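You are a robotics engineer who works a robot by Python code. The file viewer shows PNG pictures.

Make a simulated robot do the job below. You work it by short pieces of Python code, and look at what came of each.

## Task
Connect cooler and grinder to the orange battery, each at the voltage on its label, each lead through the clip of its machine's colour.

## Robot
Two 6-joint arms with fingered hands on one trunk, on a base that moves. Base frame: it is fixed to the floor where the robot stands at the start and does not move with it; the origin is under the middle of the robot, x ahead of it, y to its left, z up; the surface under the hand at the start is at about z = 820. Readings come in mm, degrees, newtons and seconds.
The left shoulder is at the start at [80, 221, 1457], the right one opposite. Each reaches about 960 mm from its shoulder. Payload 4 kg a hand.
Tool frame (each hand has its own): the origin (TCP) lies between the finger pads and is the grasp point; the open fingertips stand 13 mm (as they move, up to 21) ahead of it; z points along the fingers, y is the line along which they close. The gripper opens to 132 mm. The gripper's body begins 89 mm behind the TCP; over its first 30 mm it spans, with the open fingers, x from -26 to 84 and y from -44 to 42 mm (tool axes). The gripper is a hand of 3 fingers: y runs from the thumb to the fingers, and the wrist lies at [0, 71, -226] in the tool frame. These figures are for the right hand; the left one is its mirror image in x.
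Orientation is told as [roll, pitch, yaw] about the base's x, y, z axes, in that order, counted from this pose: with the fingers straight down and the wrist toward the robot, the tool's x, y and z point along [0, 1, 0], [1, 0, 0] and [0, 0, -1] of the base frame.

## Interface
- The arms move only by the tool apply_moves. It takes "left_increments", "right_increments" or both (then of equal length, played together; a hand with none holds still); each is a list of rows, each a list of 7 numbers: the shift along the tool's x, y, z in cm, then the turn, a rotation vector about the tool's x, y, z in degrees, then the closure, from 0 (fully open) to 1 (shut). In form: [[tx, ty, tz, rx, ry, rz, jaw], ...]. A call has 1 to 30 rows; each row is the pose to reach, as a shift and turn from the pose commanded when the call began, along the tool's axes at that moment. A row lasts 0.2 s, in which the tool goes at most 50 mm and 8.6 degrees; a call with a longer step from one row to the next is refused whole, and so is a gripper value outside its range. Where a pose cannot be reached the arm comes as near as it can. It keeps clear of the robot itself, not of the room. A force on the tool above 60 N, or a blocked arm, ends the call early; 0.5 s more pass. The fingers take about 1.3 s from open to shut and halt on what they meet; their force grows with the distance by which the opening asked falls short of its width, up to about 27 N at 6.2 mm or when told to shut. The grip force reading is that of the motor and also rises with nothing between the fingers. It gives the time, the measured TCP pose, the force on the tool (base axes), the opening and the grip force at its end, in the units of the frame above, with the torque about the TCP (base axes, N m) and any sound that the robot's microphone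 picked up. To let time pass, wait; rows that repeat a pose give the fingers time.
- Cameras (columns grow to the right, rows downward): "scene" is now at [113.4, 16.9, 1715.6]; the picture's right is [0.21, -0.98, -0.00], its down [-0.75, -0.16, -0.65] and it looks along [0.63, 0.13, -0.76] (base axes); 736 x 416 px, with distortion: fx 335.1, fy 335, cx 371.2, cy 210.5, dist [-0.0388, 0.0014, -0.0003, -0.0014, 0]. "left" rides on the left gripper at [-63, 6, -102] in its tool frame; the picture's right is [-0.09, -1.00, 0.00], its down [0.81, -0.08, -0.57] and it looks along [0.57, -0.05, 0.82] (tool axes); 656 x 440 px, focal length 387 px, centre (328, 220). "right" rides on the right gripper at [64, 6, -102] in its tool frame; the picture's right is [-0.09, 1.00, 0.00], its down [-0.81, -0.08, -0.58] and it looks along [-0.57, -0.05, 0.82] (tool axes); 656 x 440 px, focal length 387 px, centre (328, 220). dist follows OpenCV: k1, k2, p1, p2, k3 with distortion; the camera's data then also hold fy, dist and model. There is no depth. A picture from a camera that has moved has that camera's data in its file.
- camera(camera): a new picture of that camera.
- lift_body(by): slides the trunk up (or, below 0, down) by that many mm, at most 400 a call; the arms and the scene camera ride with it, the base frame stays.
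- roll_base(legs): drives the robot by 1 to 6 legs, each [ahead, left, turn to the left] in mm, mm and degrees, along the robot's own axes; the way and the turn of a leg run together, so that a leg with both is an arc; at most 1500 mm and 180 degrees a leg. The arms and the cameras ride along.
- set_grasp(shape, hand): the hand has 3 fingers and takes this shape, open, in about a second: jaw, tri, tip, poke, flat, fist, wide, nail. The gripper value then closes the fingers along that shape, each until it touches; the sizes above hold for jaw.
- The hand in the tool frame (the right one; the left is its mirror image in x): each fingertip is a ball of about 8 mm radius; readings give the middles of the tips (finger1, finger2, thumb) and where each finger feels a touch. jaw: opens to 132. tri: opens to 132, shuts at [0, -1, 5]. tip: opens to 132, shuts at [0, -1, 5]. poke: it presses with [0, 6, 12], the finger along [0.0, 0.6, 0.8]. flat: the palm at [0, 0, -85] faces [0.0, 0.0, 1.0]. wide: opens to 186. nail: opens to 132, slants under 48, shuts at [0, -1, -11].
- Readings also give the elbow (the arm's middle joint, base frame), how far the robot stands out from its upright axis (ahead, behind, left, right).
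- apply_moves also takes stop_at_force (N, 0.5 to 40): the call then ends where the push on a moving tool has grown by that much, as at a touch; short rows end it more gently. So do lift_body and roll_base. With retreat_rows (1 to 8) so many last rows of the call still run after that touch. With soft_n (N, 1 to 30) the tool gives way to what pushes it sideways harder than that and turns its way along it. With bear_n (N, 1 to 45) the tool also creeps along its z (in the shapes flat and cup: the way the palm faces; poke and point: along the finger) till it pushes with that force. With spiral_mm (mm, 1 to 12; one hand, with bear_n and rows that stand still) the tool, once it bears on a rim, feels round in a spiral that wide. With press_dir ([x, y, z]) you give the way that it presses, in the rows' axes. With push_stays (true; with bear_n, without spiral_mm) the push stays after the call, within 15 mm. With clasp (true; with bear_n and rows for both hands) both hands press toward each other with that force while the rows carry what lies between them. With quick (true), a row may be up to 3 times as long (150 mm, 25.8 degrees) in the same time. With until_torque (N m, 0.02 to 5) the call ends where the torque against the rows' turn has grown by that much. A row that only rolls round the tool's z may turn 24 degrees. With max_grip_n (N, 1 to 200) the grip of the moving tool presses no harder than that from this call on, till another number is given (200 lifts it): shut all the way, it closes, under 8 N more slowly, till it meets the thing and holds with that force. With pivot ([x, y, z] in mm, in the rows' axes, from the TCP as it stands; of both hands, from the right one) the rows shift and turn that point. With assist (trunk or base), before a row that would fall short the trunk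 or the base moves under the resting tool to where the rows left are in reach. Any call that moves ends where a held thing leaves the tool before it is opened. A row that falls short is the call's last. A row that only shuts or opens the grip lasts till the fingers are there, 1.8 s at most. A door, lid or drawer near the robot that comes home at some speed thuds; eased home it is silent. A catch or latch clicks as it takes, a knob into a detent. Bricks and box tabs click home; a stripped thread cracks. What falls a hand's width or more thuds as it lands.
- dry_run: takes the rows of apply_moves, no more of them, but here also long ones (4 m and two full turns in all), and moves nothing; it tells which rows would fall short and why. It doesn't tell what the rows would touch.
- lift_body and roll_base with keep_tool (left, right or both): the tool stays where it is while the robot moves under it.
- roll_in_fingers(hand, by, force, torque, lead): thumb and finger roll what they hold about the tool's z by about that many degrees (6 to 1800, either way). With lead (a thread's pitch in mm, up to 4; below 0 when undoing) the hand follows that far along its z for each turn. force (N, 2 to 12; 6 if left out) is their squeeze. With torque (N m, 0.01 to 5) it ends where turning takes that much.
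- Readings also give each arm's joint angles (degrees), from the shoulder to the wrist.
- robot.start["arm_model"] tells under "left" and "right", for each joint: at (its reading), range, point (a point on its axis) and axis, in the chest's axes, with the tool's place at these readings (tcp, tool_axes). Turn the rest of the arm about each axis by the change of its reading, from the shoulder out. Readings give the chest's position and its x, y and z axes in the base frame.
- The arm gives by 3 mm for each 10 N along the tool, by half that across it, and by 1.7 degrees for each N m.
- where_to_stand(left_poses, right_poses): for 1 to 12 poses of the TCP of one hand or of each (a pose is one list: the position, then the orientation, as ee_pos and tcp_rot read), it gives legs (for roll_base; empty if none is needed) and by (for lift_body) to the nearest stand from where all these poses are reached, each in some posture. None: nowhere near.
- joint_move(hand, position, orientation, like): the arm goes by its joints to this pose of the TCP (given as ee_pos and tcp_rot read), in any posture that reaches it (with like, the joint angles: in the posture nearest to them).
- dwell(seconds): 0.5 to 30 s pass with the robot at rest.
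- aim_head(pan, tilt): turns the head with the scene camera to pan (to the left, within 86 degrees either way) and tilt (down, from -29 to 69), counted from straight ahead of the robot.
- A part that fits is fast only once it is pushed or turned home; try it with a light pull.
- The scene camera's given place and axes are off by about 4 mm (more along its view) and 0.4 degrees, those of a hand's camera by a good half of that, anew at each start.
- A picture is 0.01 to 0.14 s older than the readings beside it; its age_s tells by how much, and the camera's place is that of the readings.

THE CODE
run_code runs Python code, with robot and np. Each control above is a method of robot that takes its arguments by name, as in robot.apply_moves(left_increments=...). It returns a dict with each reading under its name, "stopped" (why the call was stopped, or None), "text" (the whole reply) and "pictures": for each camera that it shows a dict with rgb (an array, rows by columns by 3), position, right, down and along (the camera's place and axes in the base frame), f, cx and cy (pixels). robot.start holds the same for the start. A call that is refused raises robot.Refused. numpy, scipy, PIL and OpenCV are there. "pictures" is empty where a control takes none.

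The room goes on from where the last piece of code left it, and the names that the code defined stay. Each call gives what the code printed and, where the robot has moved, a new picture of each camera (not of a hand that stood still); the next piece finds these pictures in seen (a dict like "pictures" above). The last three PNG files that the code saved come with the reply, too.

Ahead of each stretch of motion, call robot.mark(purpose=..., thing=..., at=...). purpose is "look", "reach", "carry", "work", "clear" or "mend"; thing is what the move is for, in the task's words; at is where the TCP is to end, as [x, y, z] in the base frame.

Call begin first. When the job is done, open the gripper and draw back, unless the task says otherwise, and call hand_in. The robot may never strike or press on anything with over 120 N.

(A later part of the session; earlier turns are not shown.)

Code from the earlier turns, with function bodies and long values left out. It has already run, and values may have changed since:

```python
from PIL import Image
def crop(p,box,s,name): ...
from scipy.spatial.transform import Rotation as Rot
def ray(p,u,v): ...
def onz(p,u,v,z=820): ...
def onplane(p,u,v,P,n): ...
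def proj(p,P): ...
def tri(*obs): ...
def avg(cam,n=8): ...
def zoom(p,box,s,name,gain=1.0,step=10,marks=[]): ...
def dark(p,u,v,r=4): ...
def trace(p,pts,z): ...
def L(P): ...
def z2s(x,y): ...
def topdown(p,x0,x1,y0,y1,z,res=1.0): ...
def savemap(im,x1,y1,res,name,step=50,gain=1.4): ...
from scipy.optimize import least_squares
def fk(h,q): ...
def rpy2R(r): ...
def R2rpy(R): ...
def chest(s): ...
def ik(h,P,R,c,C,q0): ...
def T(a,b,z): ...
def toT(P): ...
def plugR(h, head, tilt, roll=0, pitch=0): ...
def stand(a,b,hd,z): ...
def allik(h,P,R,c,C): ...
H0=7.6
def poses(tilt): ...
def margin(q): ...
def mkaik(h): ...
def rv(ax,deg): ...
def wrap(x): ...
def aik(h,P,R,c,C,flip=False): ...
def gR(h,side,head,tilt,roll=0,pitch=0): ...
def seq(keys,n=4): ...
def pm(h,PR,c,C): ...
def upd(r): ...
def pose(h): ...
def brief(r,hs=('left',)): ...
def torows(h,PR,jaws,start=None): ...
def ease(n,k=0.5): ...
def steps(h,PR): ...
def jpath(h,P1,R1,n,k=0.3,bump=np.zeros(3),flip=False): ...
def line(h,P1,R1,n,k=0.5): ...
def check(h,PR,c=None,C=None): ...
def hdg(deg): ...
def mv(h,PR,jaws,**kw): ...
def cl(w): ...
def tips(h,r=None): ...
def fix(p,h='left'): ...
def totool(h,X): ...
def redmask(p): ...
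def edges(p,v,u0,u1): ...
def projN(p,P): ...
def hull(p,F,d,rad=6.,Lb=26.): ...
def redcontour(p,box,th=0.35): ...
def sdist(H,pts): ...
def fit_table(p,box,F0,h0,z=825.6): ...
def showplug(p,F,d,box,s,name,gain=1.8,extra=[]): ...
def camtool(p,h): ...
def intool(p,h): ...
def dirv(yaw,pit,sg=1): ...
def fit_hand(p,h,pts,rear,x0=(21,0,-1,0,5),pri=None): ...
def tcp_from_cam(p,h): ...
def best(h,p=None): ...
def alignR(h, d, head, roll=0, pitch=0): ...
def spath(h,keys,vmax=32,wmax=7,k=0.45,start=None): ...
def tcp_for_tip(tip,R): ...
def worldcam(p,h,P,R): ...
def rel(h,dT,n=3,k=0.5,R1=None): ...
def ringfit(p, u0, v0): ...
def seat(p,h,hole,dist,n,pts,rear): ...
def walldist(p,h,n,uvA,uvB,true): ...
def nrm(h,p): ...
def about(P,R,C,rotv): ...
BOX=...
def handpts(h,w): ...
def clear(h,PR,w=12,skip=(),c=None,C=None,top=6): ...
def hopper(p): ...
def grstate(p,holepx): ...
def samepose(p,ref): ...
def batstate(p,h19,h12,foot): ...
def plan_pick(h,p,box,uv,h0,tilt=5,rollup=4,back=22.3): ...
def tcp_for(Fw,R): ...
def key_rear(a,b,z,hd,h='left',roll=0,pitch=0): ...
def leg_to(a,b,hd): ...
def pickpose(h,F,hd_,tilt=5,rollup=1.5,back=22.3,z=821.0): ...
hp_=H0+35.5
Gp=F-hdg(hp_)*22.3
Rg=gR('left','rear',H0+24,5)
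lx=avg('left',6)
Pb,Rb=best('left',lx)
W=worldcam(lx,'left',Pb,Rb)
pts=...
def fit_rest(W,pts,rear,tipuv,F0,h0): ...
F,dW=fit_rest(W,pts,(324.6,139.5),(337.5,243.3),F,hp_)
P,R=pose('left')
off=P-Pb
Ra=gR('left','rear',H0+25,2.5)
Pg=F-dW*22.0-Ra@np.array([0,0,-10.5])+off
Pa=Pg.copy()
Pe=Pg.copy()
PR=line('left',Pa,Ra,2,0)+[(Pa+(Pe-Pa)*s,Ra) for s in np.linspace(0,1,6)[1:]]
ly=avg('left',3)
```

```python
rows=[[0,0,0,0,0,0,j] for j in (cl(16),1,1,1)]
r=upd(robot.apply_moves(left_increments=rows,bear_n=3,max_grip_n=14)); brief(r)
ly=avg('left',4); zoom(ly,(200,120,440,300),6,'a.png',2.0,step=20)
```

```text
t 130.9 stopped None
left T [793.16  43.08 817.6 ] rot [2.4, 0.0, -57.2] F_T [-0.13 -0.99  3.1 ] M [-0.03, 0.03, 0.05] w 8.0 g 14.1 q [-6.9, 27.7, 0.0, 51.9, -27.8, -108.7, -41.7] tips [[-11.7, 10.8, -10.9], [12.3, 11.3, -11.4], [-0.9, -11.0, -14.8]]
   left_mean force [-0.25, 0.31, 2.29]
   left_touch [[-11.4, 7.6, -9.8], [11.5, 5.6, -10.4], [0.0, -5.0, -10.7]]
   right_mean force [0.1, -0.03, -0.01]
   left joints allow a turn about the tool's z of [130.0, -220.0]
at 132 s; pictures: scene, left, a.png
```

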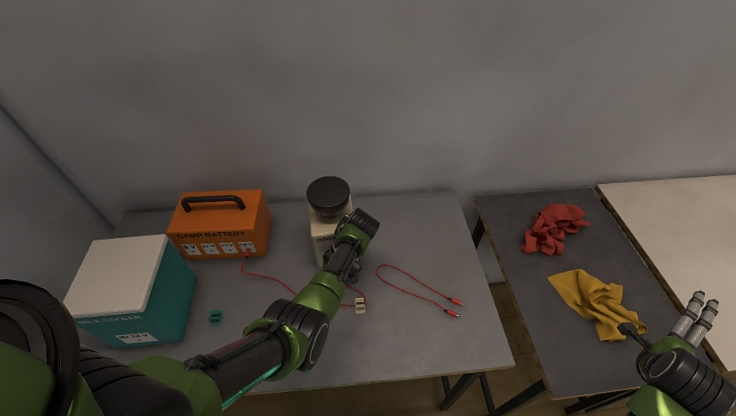

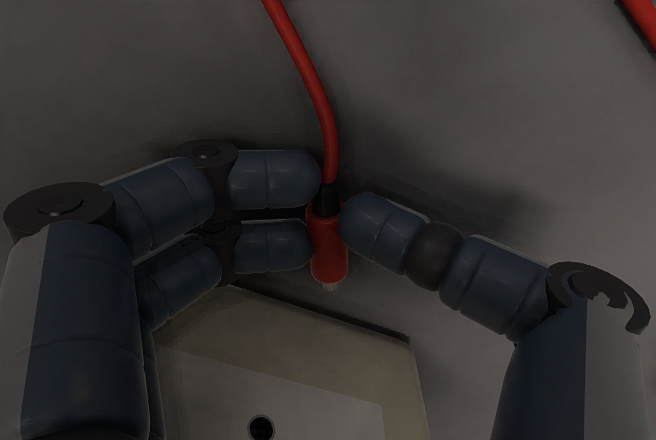

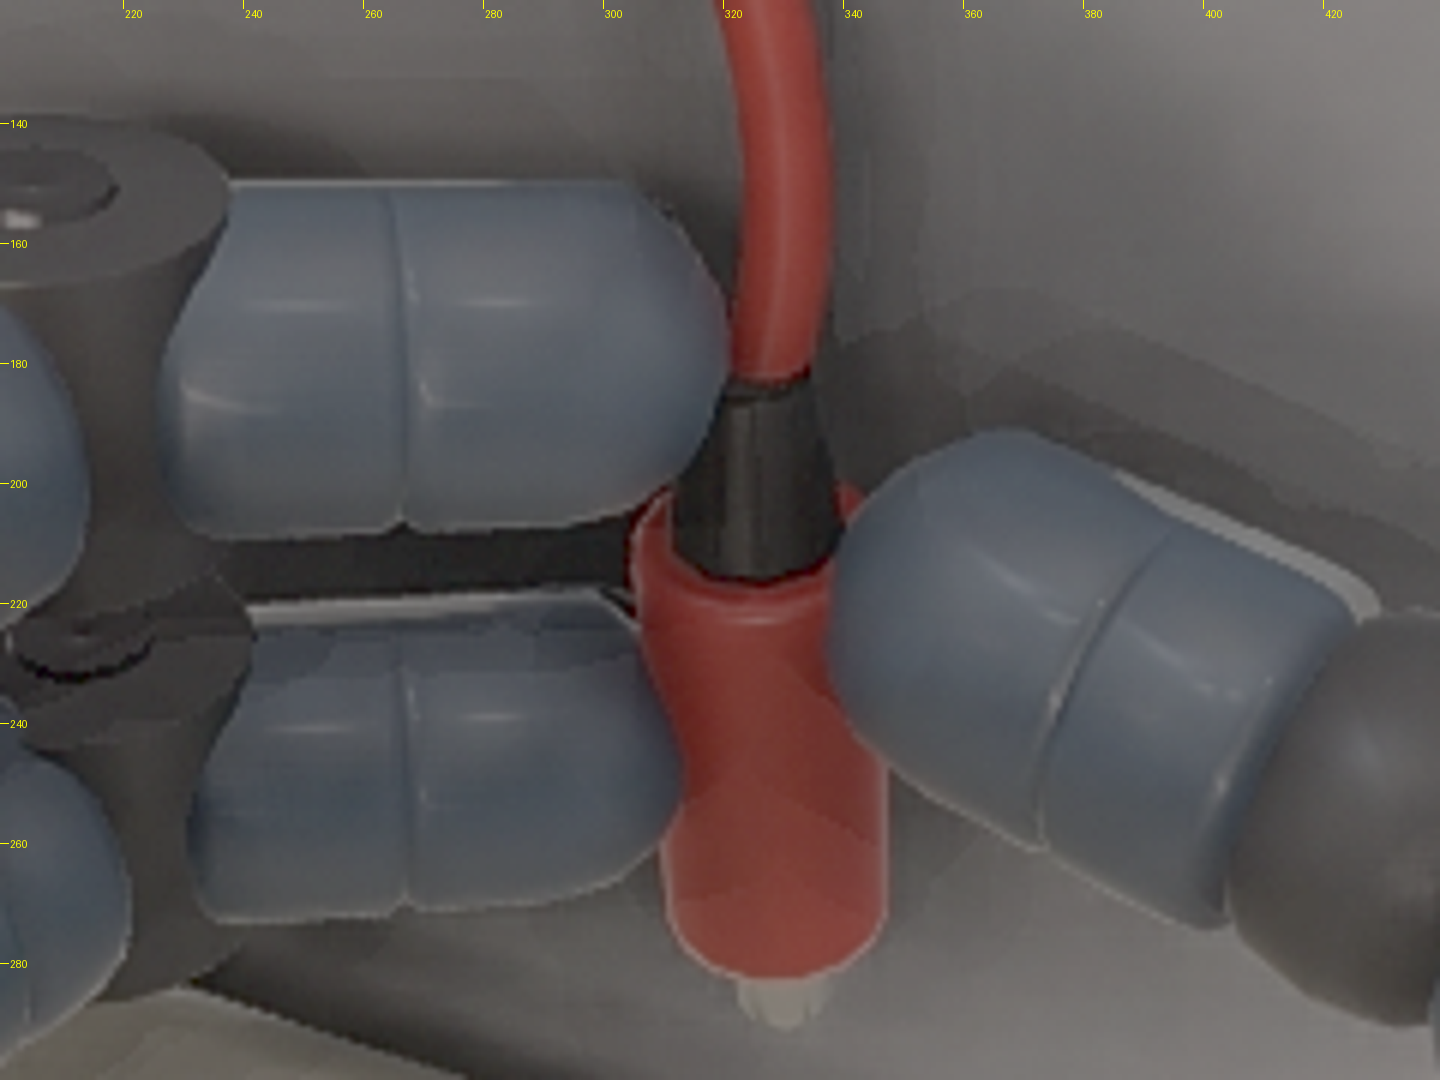

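```python
pts=[(304.3,212),(305,218),(309.3,262),(310.5,271),(347.5,250),(347.6,262),(347.3,271),(314.5,277.7),(321,281.6),(329,282.9),(337,281.3),(344,276.7),(307,204),(342,201.5)]
Fh,dh=fit_hand(ly,'left',pts,(323.5,181),x0=(22,-2,-8,-7,8))
HG=3.1; ng=T(np.cos(np.radians(HG)),np.sin(np.radians(HG)),0); Sg=T(837.8,48.5,868.5)
Pb,Rb=best('left',ly); P,R=pose('left'); off=P-Pb
Rin=alignR('left',dh,H0+HG,0,-1); Pt=Sg-ng*(10.5+6)-Rin@Fh+off; print(toT(Pt),R2rpy(Rin))
keys=[(P+T(-1,-1,12),R),(T(793,43,848)+off,alignR('left',dh,H0+12,0,-3)),(Pt,Rin)]
PR=spath('left',keys,vmax=7,wmax=4); print(len(PR)); check('left',PR); clear('left',PR[2:],8)
robot.mark(purpose='carry',thing='second plug of the long lead to the grinder',at=list(Pt))
r=mv('left',PR,1,stop_at_force=6)
lz=avg('left',8); zoom(lz,(180,140,480,440),4,'a.png',2.0,step=20); zoom(lz,(295,165,365,315),9,'b.png',2.2,step=5)
```

```text
fit [21.15, -2.15, -8.77, -7.48, 8.98] res [ 0.2  0.4 -0.3 -0.1  0.  -0.  -0.1  0.   0.1 -0.  -0.  -0.1 -0.7 -0.2
  0.2 -0.9  0.3 -0.3]
[802.06  46.99 857.13] [  7.91   1.04 -86.7 ]
12
steps [4.75 4.67] margins [6, 5, 4, 4, 5, 6, 8, 10, 11, 13, 15, 16] qend [ -9.01  18.78   0.    71.85 -40.91 -99.23 -68.66]
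clearance [((7.7, 'fm', 0), 'gr'), ((8.2, 'wrist', 0), 'hop'), ((13.0, 'fd', 0), 'table'), ((62.2, 'fd', 6), 'clipC'), ((188.0, 'tm', 9), 'bat'), ((261.0, 'tm', 9), 'handle')]
t 134.5 stopped None
left T [801.53  46.8  855.1 ] rot [7.9, 1.2, -86.5] F_T [-0.57 -1.24 -0.6 ] M [0.04, 0.01, 0.04] w 7.9 g 13.9 q [-9.4, 17.8, 0.0, 73.0, -41.1, -99.6, -68.1] tips [[-11.7, 10.8, -10.9], [12.3, 11.3, -11.4], [-0.9, -11.0, -14.8]]
   left_touch [[-10.8, 5.4, -11.0], [11.2, 6.6, -10.2], [1.0, -5.2, -11.1]]
   left joints allow a turn about the tool's z of [100.0, -30.0]
at 135 s; pictures: scene, left, a.png, b.png
```

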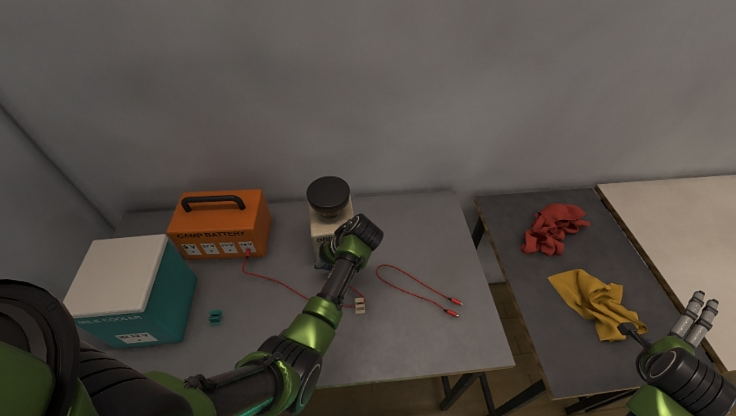

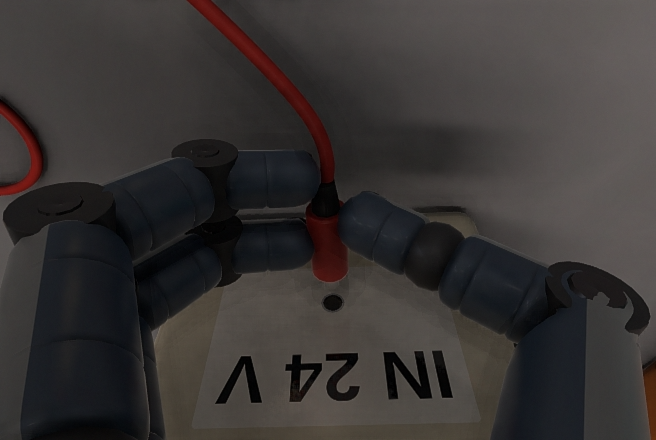

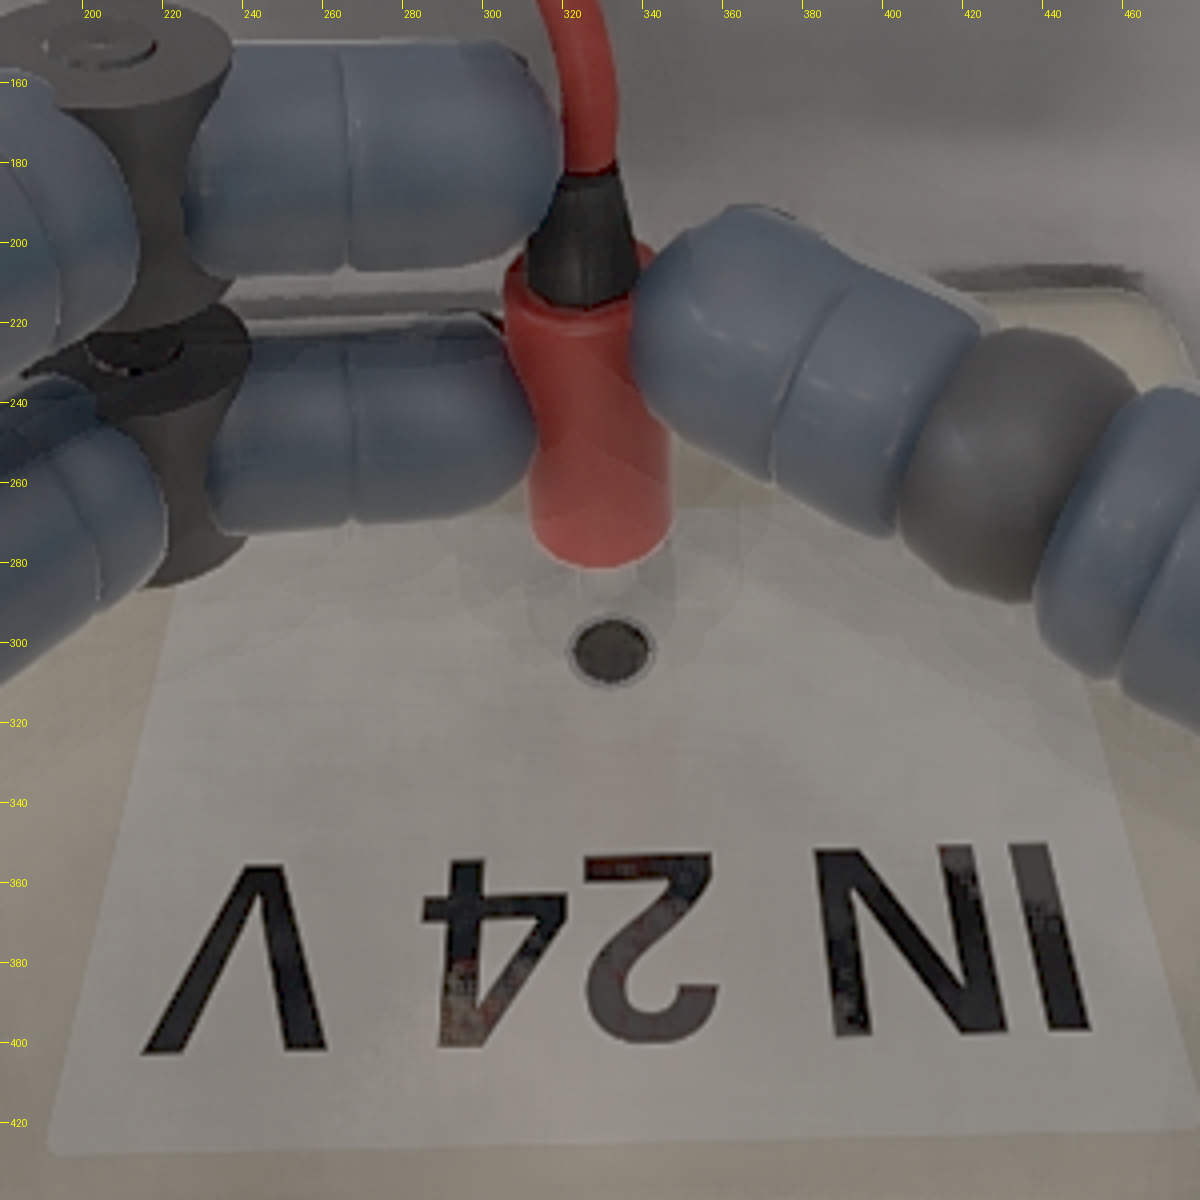

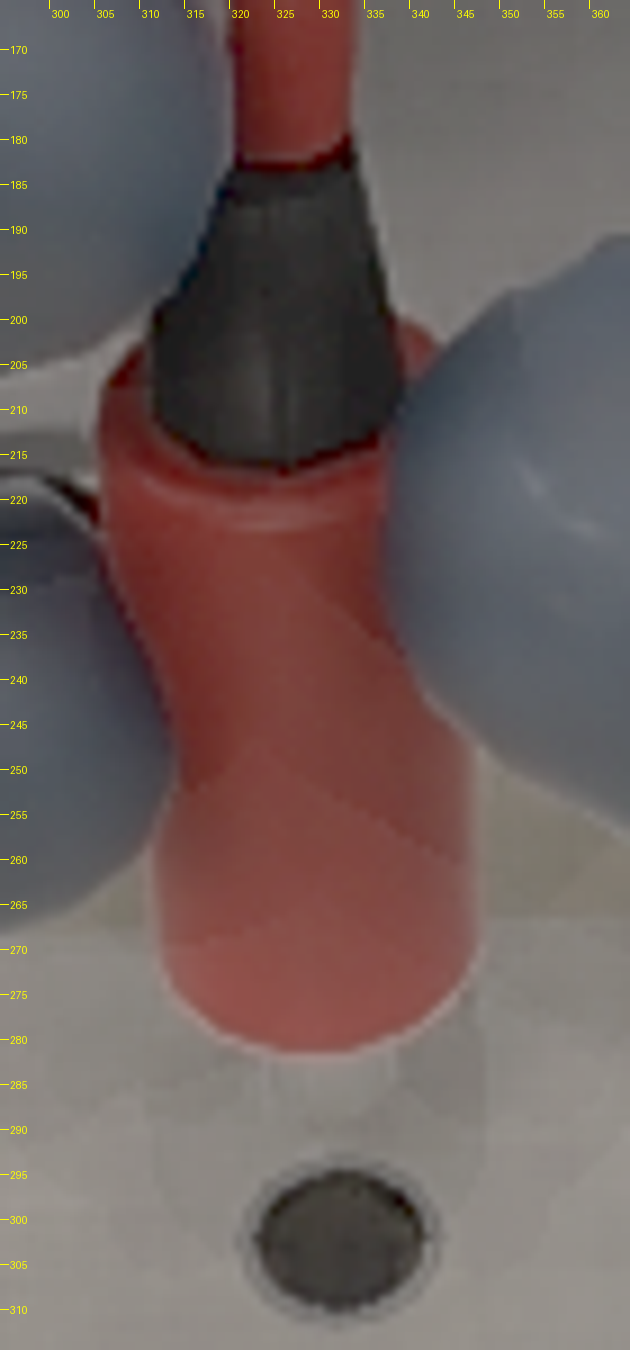

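```python
import inspect
print(pose('left'))
```

```text
(array([788.3, 152.4, 855.1]), array([[ 0.99,  0.06,  0.14],
       [ 0.06, -1.  ,  0.03],
       [ 0.14, -0.02, -0.99]]))
at 135 s; pictures: none, as the robot has not moved
```

```python
lz=avg('left',10)
zoom(lz,(170,150,500,440),3.4,'z1.png',gain=1.5,step=20)
Image.fromarray(lz['rgb']).resize((1312,880),Image.BICUBIC).save('z2.png')
P,R=best('left',lz); print(toT(P), P)
print(Fh,dh,ng,toT(Sg))
print(BOX)
```

```text
[800.62  46.59 855.61] [787.42 152.07 855.61]
[21.15 -2.15 -8.77] [ 0.98 -0.13  0.16] [0.98 0.19 0.  ] [837.8  48.5 868.5]
{'bat': [(892, 1052), (278, 520), (820, 970)], 'handle': [(962, 984), (310, 488), (970, 1020)], 'gr': [(838, 1001), (-14, 112), (820, 986)], 'hop': [(866, 960), (3, 97), (986, 1072)], 'cool': [(630, 833), (460, 645), (820, 1048)], 'clipC': [(687, 715), (-23, 3), (820, 843)], 'clipT': [(687, 715), (377, 403), (820, 843)], 'table': [(500, 1120), (-394, 793), (780, 820)]}
at 135 s; pictures: z1.png, z2.png
```

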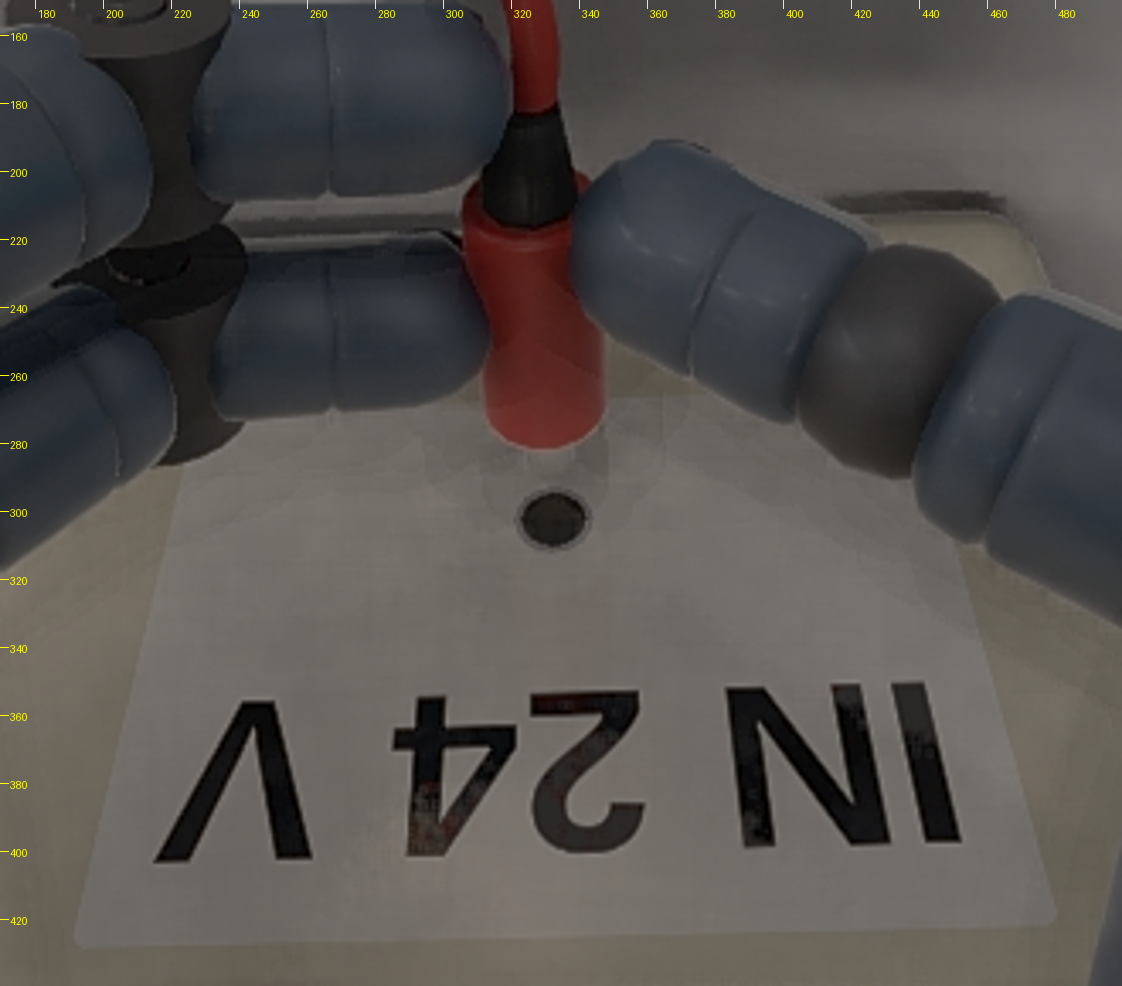

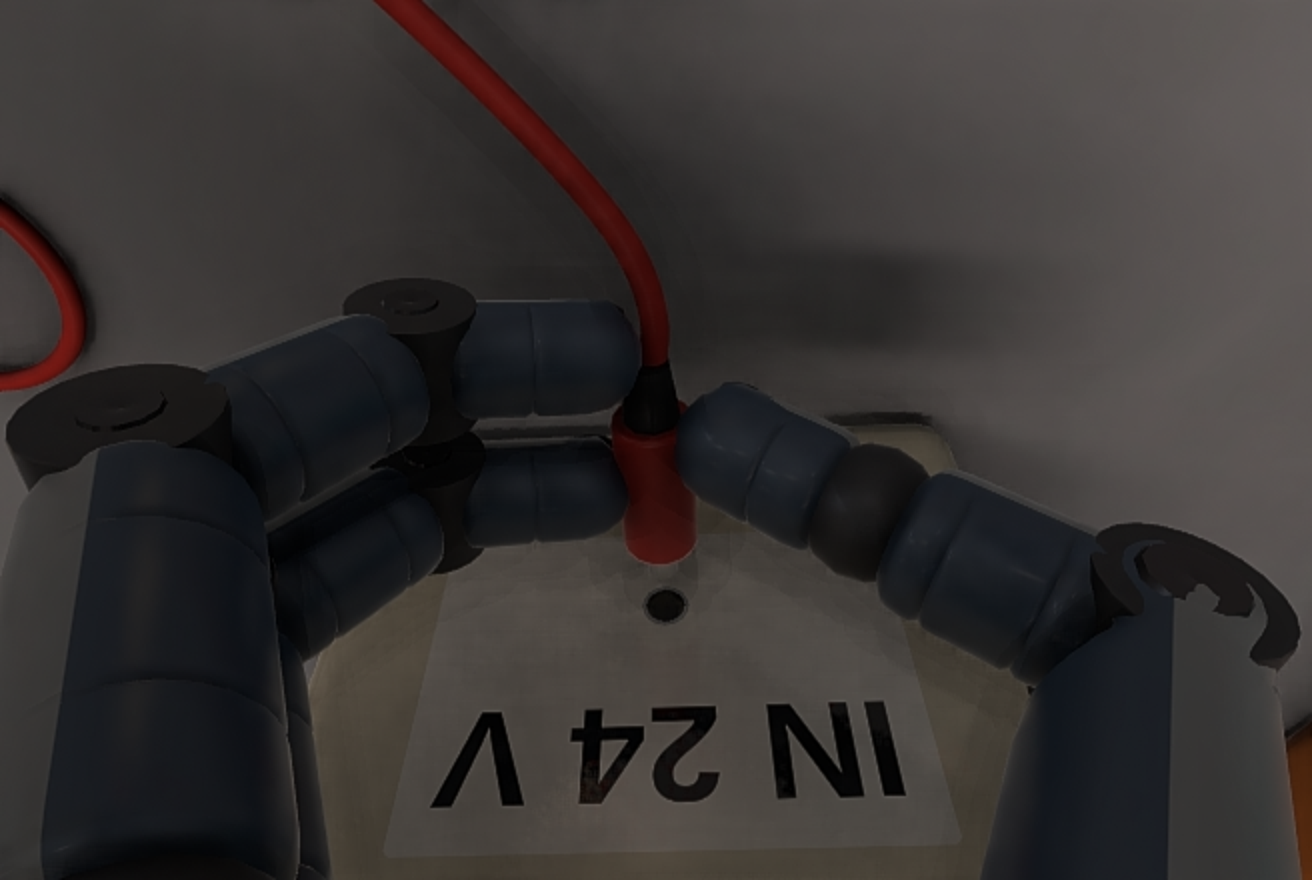

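```python
P,R=best('left',lz)
n=ng@R
wd=walldist(lz,'left',n,(191,428),(481,421.5),80); print('wall',wd, 'n',n)
q=intool(lz,'left')
for d_ in (wd-1,wd,wd+1):
    Hc=onplane(q,332.4,302.3,n*d_,n); print(d_,Hc,toT(P+R@Hc))
pts=[(305.3,212),(311.5,262),(347.3,262),(329.3,281.5),(318,278.3),(341,278)]
F2,d2=fit_hand(lz,'left',pts,(324,181),x0=(21.15,-2.15,-8.77,-7.5,9))
print(F2,d2,toT(R@d2))
Hc=onplane(q,332.4,302.3,n*wd,n)
for F_,d_ in ((Fh,dh),(F2,d2)):
    tip=F_+d_*10.5
    e=R@(Hc-tip); print('hole - tip: along',e@ng,'left',e@np.cross([0,0,1],ng),'up',e[2], 'dir',toT(R@d_))
showplug(q,F2,d2,(280,170,380,320),6,'a.png',extra=[proj(q,Hc)])
```

```text
wall 36.8511578717456 n [ 0.98 -0.12  0.14]
35.8511578717456 [37.06 -4.8  -8.22] [836.41  48.6  868.99]
36.8511578717456 [37.95 -4.89 -7.39] [837.41  48.64 868.29]
37.8511578717456 [38.84 -4.99 -6.56] [838.41  48.68 867.6 ]
fit [23.06, -2.6, -6.12, -7.86, 8.8] res [ 0.   0.6  0.6 -0.1  0.   0.1  0.1  0.  -0.1  0.9]
[23.06 -2.6  -6.12] [ 0.98 -0.14  0.15] [ 1.    0.07 -0.01]
hole - tip: along 6.544930300918026 left 0.5632549953789564 up 1.1883460771041787 dir [ 1.    0.06 -0.02]
hole - tip: along 4.233224619431856 left 0.2817115425837324 up 3.49901412477273 dir [ 1.    0.07 -0.01]
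at 135 s; pictures: a.png
```

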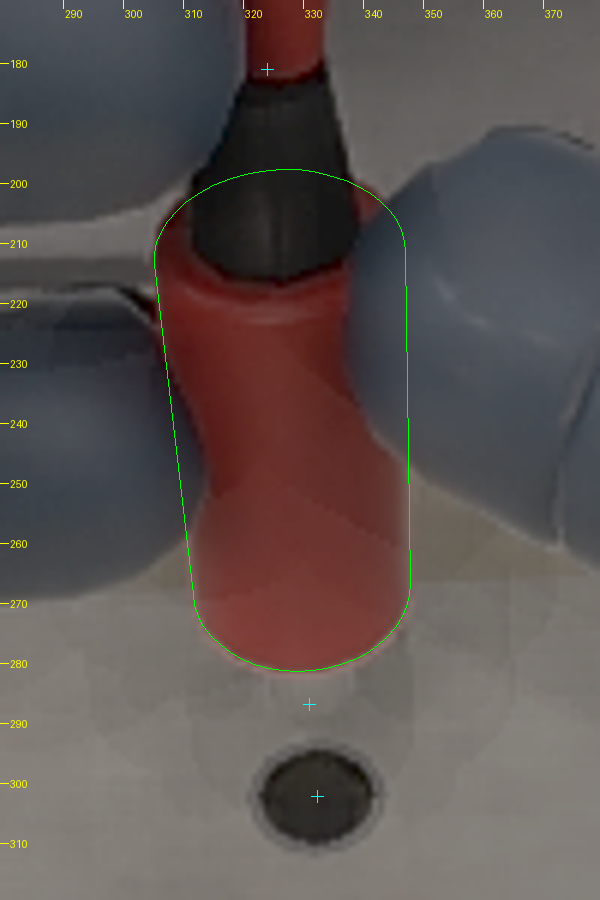

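```python
lz2=avg('left',25)
a=lz2['rgb'][255:320,295:365].astype(float)
g=a.mean(2); print(g.min(),g.max())
lo,hi=np.percentile(g[28:38],3)-3,np.percentile(g[28:38],99)+4
im=np.clip((a-lo)/(hi-lo),0,1)*255
Image.fromarray(im.astype(np.uint8)).resize((70*12,65*12),Image.BICUBIC).save('z1.png')
sc=avg('scene',12)
u,v=proj(sc,Sg); print(u,v)
zoom(sc,(int(u)-50,int(v)-40,int(u)+50,int(v)+50),9,'z2.png',gain=1.3)
```

```text
1.0 82.33333333333333
335.09409101707234 256.4114483636426
at 135 s; pictures: z1.png, z2.png
```

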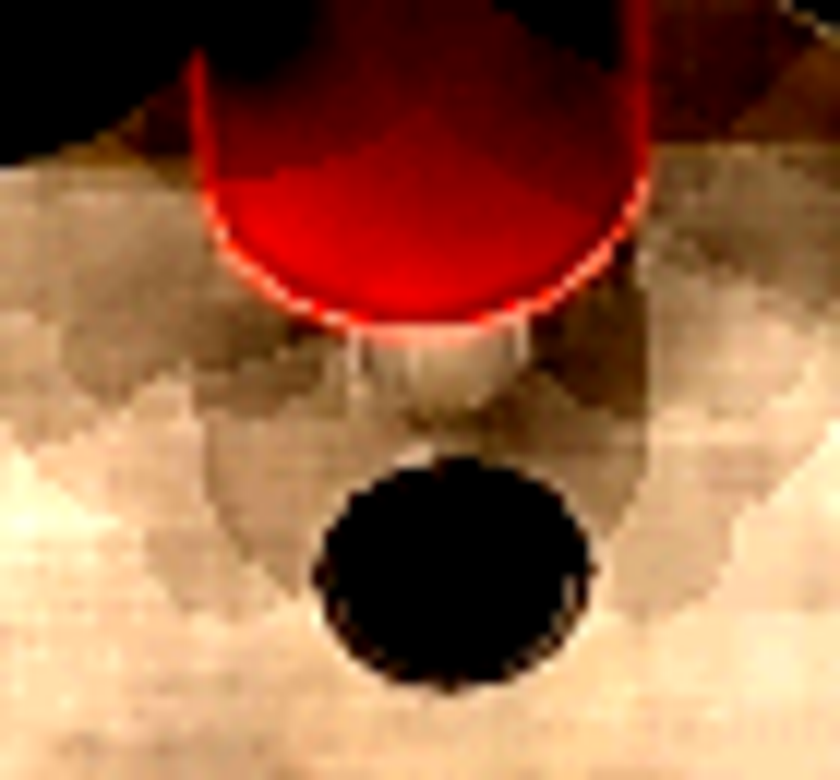

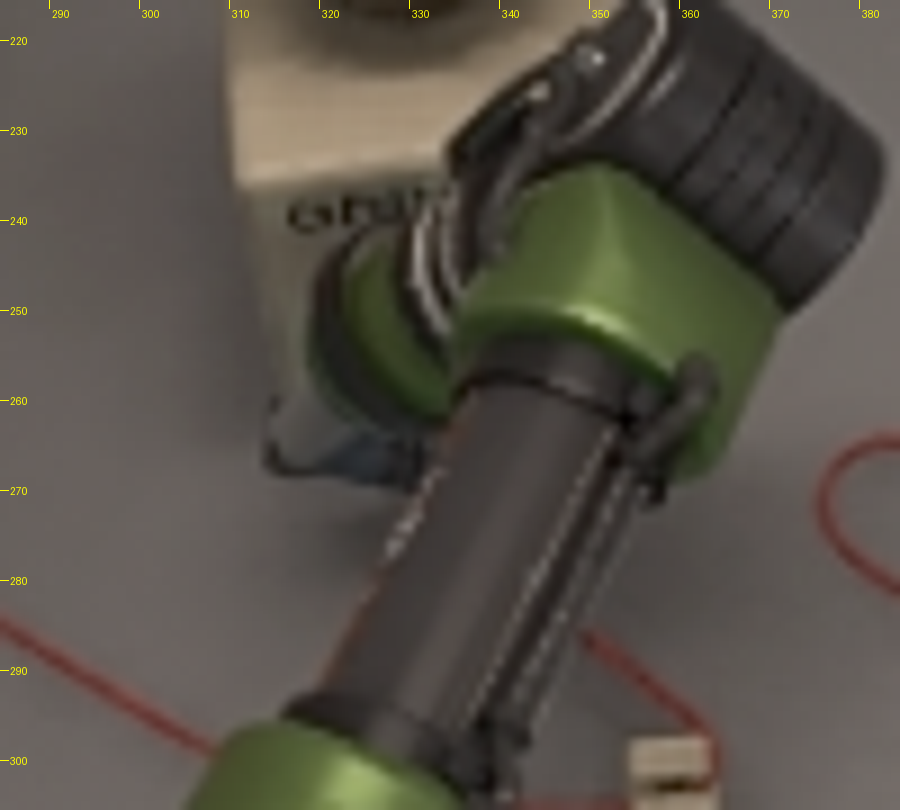

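```python
P0,R0=pose('left'); lf=np.cross([0,0,1],ng); upv=np.array([0,0,1.])
off=lf*0.5+upv*1.9
PR=[(P0+ng*s+off*min(1,s/3.),R0) for s in (1.5,3,4.5,5.7,6.9,8.1,9.3,10.5)]
check('left',PR)
robot.mark(purpose='work',thing='long lead plug into grinder socket',at=[float(x) for x in PR[-1][0]])
r=mv('left',PR,1.0,stop_at_force=4)
lz=avg('left',12)
zoom(lz,(250,160,410,340),5.5,'z1.png',gain=1.6,step=10)
```

```text
steps [ 1.79 86.88] margins [16, 16, 16, 16, 16, 16, 16, 17] qend [ -8.51  20.4    0.    69.42 -41.03 -98.48 -68.4 ]
Traceback (most recent call last):
  File "code94", line 6, in <module>
    r=mv('left',PR,1.0,stop_at_force=4)
  File "code20", line 4, in mv
    rows=torows(h,PR,jaws); r=upd(robot.apply_moves(**{h+'_increments':rows},**kw)); brief(r,(h,)); return r
                                  ~~~~~~~~~~~~~~~~~^^^^^^^^^^^^^^^^^^^^^^^^^^^^^^^
Refused: row 1 steps farther than a row can; nothing moved
at 135 s; pictures: scene
```

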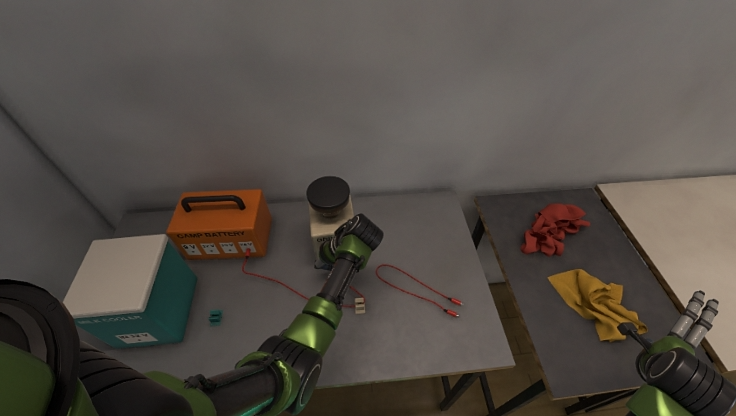

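```python
import types, builtins
G=globals(); used={}
def names(co):
    s=set(co.co_names)
    for c_ in co.co_consts:
        if isinstance(c_,types.CodeType): s|=names(c_)
    return s
for k_,v_ in list(G.items()):
    if isinstance(v_,types.FunctionType) and v_.__globals__ is G:
        for nm in names(v_.__code__):
            if nm in G and not isinstance(G[nm],(types.FunctionType,types.ModuleType,type)): used.setdefault(nm,[]).append(k_)
print(used)
R0=np.array([[0,1,0],[1,0,0],[0,0,-1.]])
print(pose('left'))
```

```text
{'robot': ['avg', 'mv', 'best'], 'AM': ['fk', 'ik', 'mkaik', 'aik'], 'R0': ['rpy2R', 'R2rpy'], 'IDX': ['ik', 'margin', 'aik'], 'x': ['ik', 'fit_table', 'fit_hand', 'seat', 'fit_rest', 'f'], 'EA': ['T', 'toT', 'nrm'], 'EZ': ['T', 'toT'], 'EB': ['T', 'toT'], 'H0': ['poses', 'plan_pick', 'key_rear', 'fit_rest', 'f'], 'rg': ['margin'], 'K': ['aik'], 'st': ['upd', 'pose', 'jpath', 'check', 'tips', 'clear', 'leg_to'], 'keys': ['brief'], 'S': ['brief'], 'CAL': ['fix'], 'CT': ['intool'], 'NOM': ['tcp_from_cam', 'worldcam'], 'dh': ['tcp_for_tip', 'key_rear'], 'Fh': ['tcp_for_tip', 'tcp_for', 'key_rear'], 'BOX': ['clear'], 'SCP': ['batstate']}
(array([788.3, 152.4, 855.1]), array([[ 0.99,  0.06,  0.14],
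       [ 0.06, -1.  ,  0.03],
       [ 0.14, -0.02, -0.99]]))
at 135 s; pictures: none, as the robot has not moved
```

```python
Pn,Rn=pose('left'); lf=np.cross([0,0,1],ng); upv=np.array([0,0,1.])
off=lf*0.5+upv*1.9
PR=[(Pn+ng*s+off*min(1,s/3.),Rn) for s in (1.5,3,4.5,5.7,6.9,8.1,9.3,10.5)]
check('left',PR)
assert steps('left',PR)[1]<1
robot.mark(purpose='work',thing='long lead plug into grinder socket',at=[float(x) for x in PR[-1][0]])
r=mv('left',PR,1.0,stop_at_force=4)
lz=avg('left',12)
zoom(lz,(250,160,410,340),5.5,'z1.png',gain=1.6,step=10)
```

```text
steps [1.79 0.  ] margins [16, 16, 16, 16, 16, 16, 16, 17] qend [ -8.51  20.4    0.    69.42 -41.03 -98.48 -68.4 ]
t 136.6 stopped stopped in row 8 (left hand): the force on the tool changed by as much as was asked; the commanded pose now lies on the row's line, as far along as the tool got
left T [807.25  47.35 856.2 ] rot [8.2, 1.3, -86.6] F_T [-0.3  -0.77  0.7 ] M [0.01, -0.07, 0.02] w 7.5 g 13.9 q [-9.0, 18.7, 0.0, 72.1, -41.2, -99.2, -68.3] tips [[-12.2, 12.0, -11.2], [12.1, 10.5, -11.7], [-0.9, -11.0, -14.8]]
   left_touch [[-10.7, 6.2, -10.2], [10.2, 5.8, -9.4], [0.6, -4.4, -12.0]]
   left joints allow a turn about the tool's z of [100.0, -40.0]
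   stopped in row 8 (left hand) the force on the tool changed by as much as was asked; the commanded pose now lies on the row's line, as far along as the tool got
at 137 s; pictures: scene, left, z1.png
```

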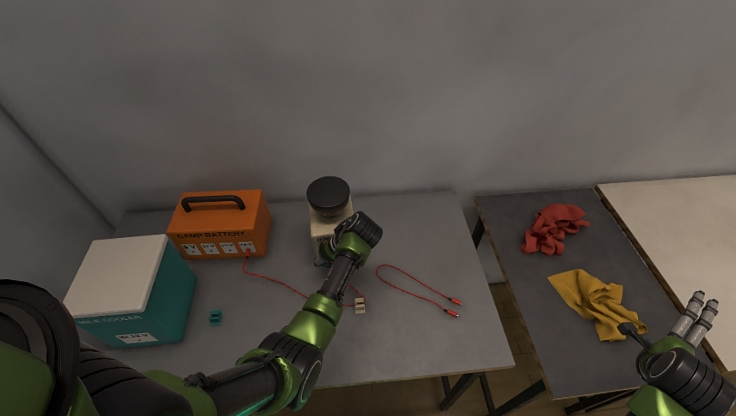

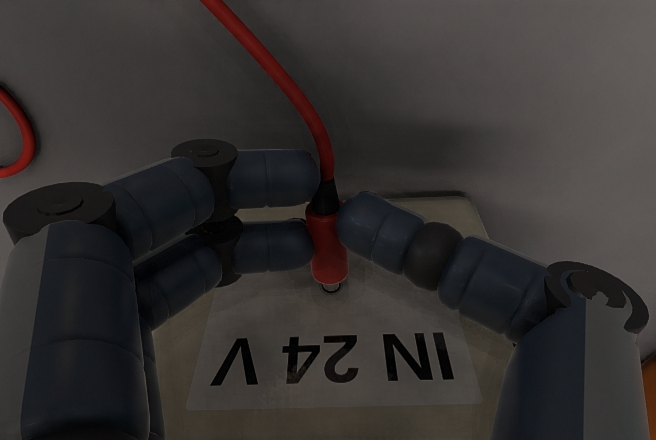

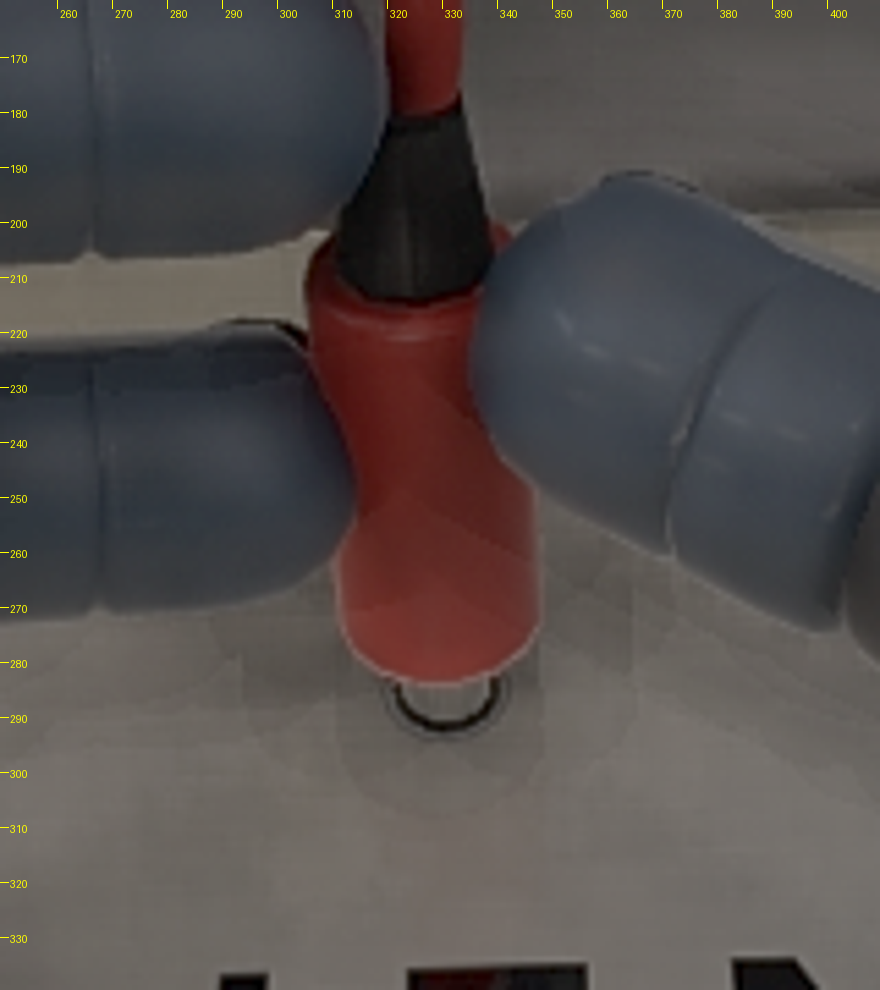

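```python
zoom(lz,(170,370,500,440),3.6,'z1.png',gain=1.8,step=10)
def edge_pts(p,box):
    return redcontour(p,box)
c_=redcontour(lz,(295,195,355,292))
sel=[tuple(x) for x in c_ if (x[1]>263) or (x[0]<308 and 205<x[1]<220) or (x[0]>345 and x[1]>252)]
print(len(sel),np.round(sel[::4],1))
zoom(lz,(295,170,365,300),7.5,'z2.png',gain=1.8,step=10,marks=sel[::3])
```

```text
364 [[306.9 205.1]
 [306.4 206.1]
 [305.9 207.1]
 [305.9 208.1]
 [305.4 209.1]
 [305.1 210.1]
 [304.9 211.1]
 [304.9 212.1]
 [305.1 213.1]
 [305.1 214.1]
 [305.4 215.1]
 [305.4 216.1]
 [305.4 217.1]
 [305.6 218.1]
 [305.6 219.1]
 [304.9 219.9]
 [310.1 263.6]
 [310.1 264.6]
 [310.1 265.6]
 [310.1 266.6]
 [310.1 267.6]
 [310.6 268.4]
 [310.9 269.4]
 [310.9 270.4]
 [311.1 271.4]
 [311.1 272.4]
 [311.1 273.4]
 [311.4 274.4]
 [311.9 275.4]
 [312.1 276.4]
 [312.9 277.1]
 [313.4 277.9]
 [314.1 278.6]
 [314.9 278.9]
 [315.4 279.9]
 [316.4 280.4]
 [317.4 281.4]
 [318.1 281.9]
 [319.1 281.9]
 [319.6 282.6]
 [320.1 283.4]
 [321.1 283.4]
 [322.1 283.4]
 [323.1 283.4]
 [324.1 283.9]
 [325.1 284.1]
 [326.1 283.9]
 [327.1 284.1]
 [328.1 284.1]
 [329.1 284.1]
 [330.1 283.9]
 [331.1 283.9]
 [332.1 283.9]
 [333.1 283.9]
 [334.1 283.9]
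 [335.1 283.1]
 [336.1 282.9]
 [337.1 282.6]
 [338.1 282.1]
 [339.1 282.1]
 [340.1 281.4]
 [341.1 280.9]
 [341.9 279.9]
 [342.6 279.4]
 [343.4 278.6]
 [344.4 277.6]
 [345.4 276.9]
 [345.9 275.9]
 [346.6 274.9]
 [346.6 273.9]
 [347.4 272.9]
 [347.6 271.9]
 [347.6 270.9]
 [347.6 269.9]
 [347.6 268.9]
 [347.6 267.9]
 [347.6 266.9]
 [347.4 265.9]
 [347.4 264.9]
 [347.4 263.9]
 [347.1 262.9]
 [347.1 261.9]
 [347.1 260.9]
 [347.1 259.9]
 [347.1 258.9]
 [347.1 257.9]
 [347.1 256.9]
 [347.1 255.9]
 [346.9 254.9]
 [346.9 253.9]
 [346.9 252.9]]
at 137 s; pictures: z1.png, z2.png
```

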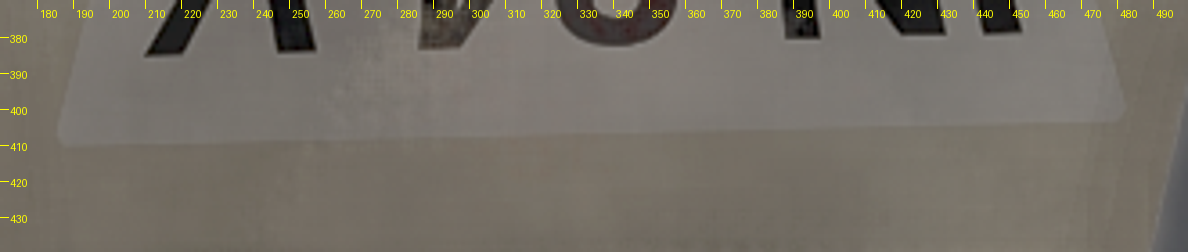

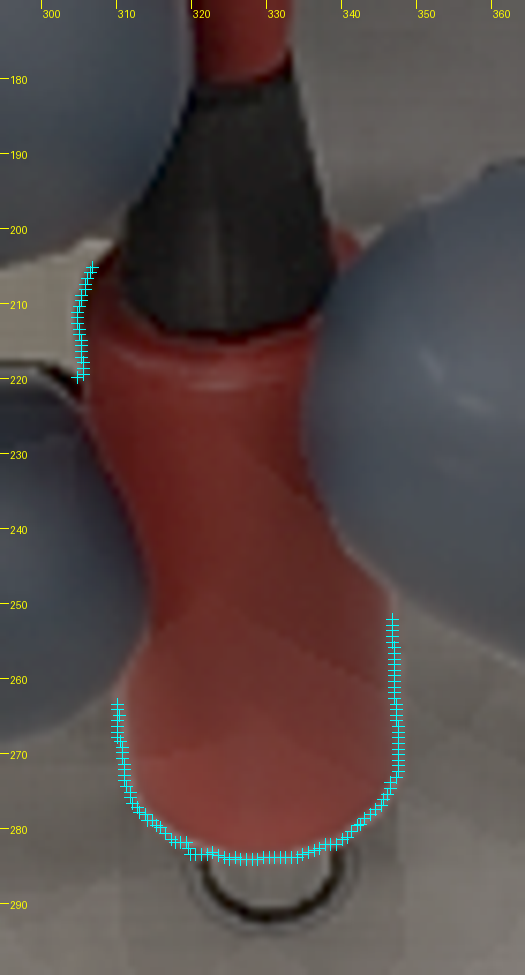

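```python
Pb,Rb=best('left',lz); nn=ng@Rb
wd=walldist(lz,'left',nn,(185.5,409.5),(482.5,402.8),80); print(wd, toT(Pb))
for dd in (wd-1,wd,wd+1):
    seat(lz,'left',(330.4,284.2),dd,nn,sel[::16],(324.3,179))
print(nn, Rb.T@np.array([0,0,1.]))
```

```text
30.240059871742858 [807.12  47.38 857.62]
gap 6.1  pin-up pitch 4.9  yaw 0.8 res [-1.2 -0.2  0.2 -0.  -0.3 -0.8 -0.2 -0.3 -0.1 -0.2 -0.8 -0.1  0.   0.
  0.1 -0.1  0.3 -0.1 -0.1 -0.1  0.3  0.2  0.3 -1.  -0.3] hole [30.28 -3.46 -6.32]
gap 5.8  pin-up pitch 6.4  yaw 0.9 res [-1.5 -0.5 -0.  -0.2 -0.5 -0.9 -0.4 -0.4 -0.1 -0.2 -0.8 -0.2 -0.  -0.
  0.1 -0.1  0.2 -0.2 -0.3 -0.4 -0.  -0.1 -0.  -1.3 -0.3] hole [31.16 -3.55 -5.43]
gap 5.5  pin-up pitch 8.0  yaw 1.1 res [-1.9 -0.7 -0.2 -0.4 -0.7 -1.1 -0.5 -0.4 -0.1 -0.2 -0.8 -0.2 -0.1 -0.1
 -0.  -0.2  0.1 -0.3 -0.5 -0.6 -0.3 -0.4 -0.3 -1.6 -0.2] hole [32.04 -3.64 -4.53]
[ 0.98 -0.13  0.15] [ 0.14 -0.02 -0.99]
at 137 s; pictures: none, as the robot has not moved
```

```python
Pn,Rn=pose('left'); Hw=Pn+Rn@np.array([30.3,-3.46,-6.3]); print(toT(Hw))
PR=[about(Pn,Rn,Hw,lf*t) for t in (1.6,3.2,4.8)]
print([toT(p) for p,_ in PR],[R2rpy(r_) for _,r_ in PR])
PR2=[(PR[-1][0]+ng*s,PR[-1][1]) for s in (4,8)]
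check('left',PR+PR2); clear('left',[(Pn,Rn)],w=8); clear('left',PR+PR2,w=8)
```

```text
[836.5   48.43 866.83]
[array([806.97,  47.34, 857.02]), array([806.71,  47.32, 857.85]), array([806.47,  47.31, 858.69])] [array([  6.61,   1.1 , -86.63]), array([  5.03,   0.89, -86.66]), array([  3.44,   0.69, -86.68])]
steps [4.  1.6] margins [16, 15, 14, 15, 15] qend [  -7.49   23.52    0.     65.37  -39.4  -100.05  -71.27]
clearance [((13.4, 'fd', 0), 'gr'), ((37.1, 'fd', 0), 'table'), ((45.0, 'flange', 0), 'hop'), ((73.3, 'fd', 0), 'clipC'), ((185.7, 'tm', 0), 'bat'), ((258.2, 'tm', 0), 'handle')]
clearance [((-0.9, 'flange', 4), 'gr'), ((23.2, 'wrist', 4), 'hop'), ((38.3, 'fd', 0), 'table'), ((73.9, 'fd', 0), 'clipC'), ((180.5, 'tm', 4), 'bat'), ((250.9, 'tm', 4), 'handle')]
at 137 s; pictures: none, as the robot has not moved
```

```python
Pn,Rn=pose('left')
PR=[about(Pn,Rn,Hw,lf*t) for t in (1.6,3.1)]
PR=[(p+upv*u_,r_) for (p,r_),u_ in zip(PR,(0.5,1.0))]
PR+= [(PR[-1][0]+ng*s,PR[-1][1]) for s in np.arange(1.5,13.6,1.5)]
check('left',PR)
robot.mark(purpose='work',thing='long lead plug into grinder socket',at=[float(x) for x in PR[-1][0]])
r=mv('left',PR,1.0,stop_at_force=14,max_grip_n=24)
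lz=avg('left',12)
zoom(lz,(250,160,410,340),5.5,'z1.png',gain=1.6,step=10)
```

```text
steps [1.5 1.6] margins [16, 15, 15, 15, 15, 15, 15, 16, 16, 16, 16] qend [ -7.54  23.39   0.    65.46 -40.03 -98.91 -70.23]
t 139.2 stopped None
left T [814.64  48.28 860.  ] rot [4.9, 1.0, -86.8] F_T [-13.16  -3.39   1.3 ] M [0.06, -0.15, -0.02] w 7.0 g 24.6 q [-7.8, 21.9, 0.0, 67.8, -40.1, -99.9, -70.8] tips [[-11.5, 11.8, -10.7], [12.6, 11.1, -11.0], [0.4, -8.8, -14.7]]
   left_touch [[-10.7, 6.6, -10.5], [11.3, 5.8, -9.6], [1.1, -5.0, -11.2]]
   left joints allow a turn about the tool's z of [90.0, -40.0]
   heard snap
at 139 s; pictures: scene, left, z1.png
```

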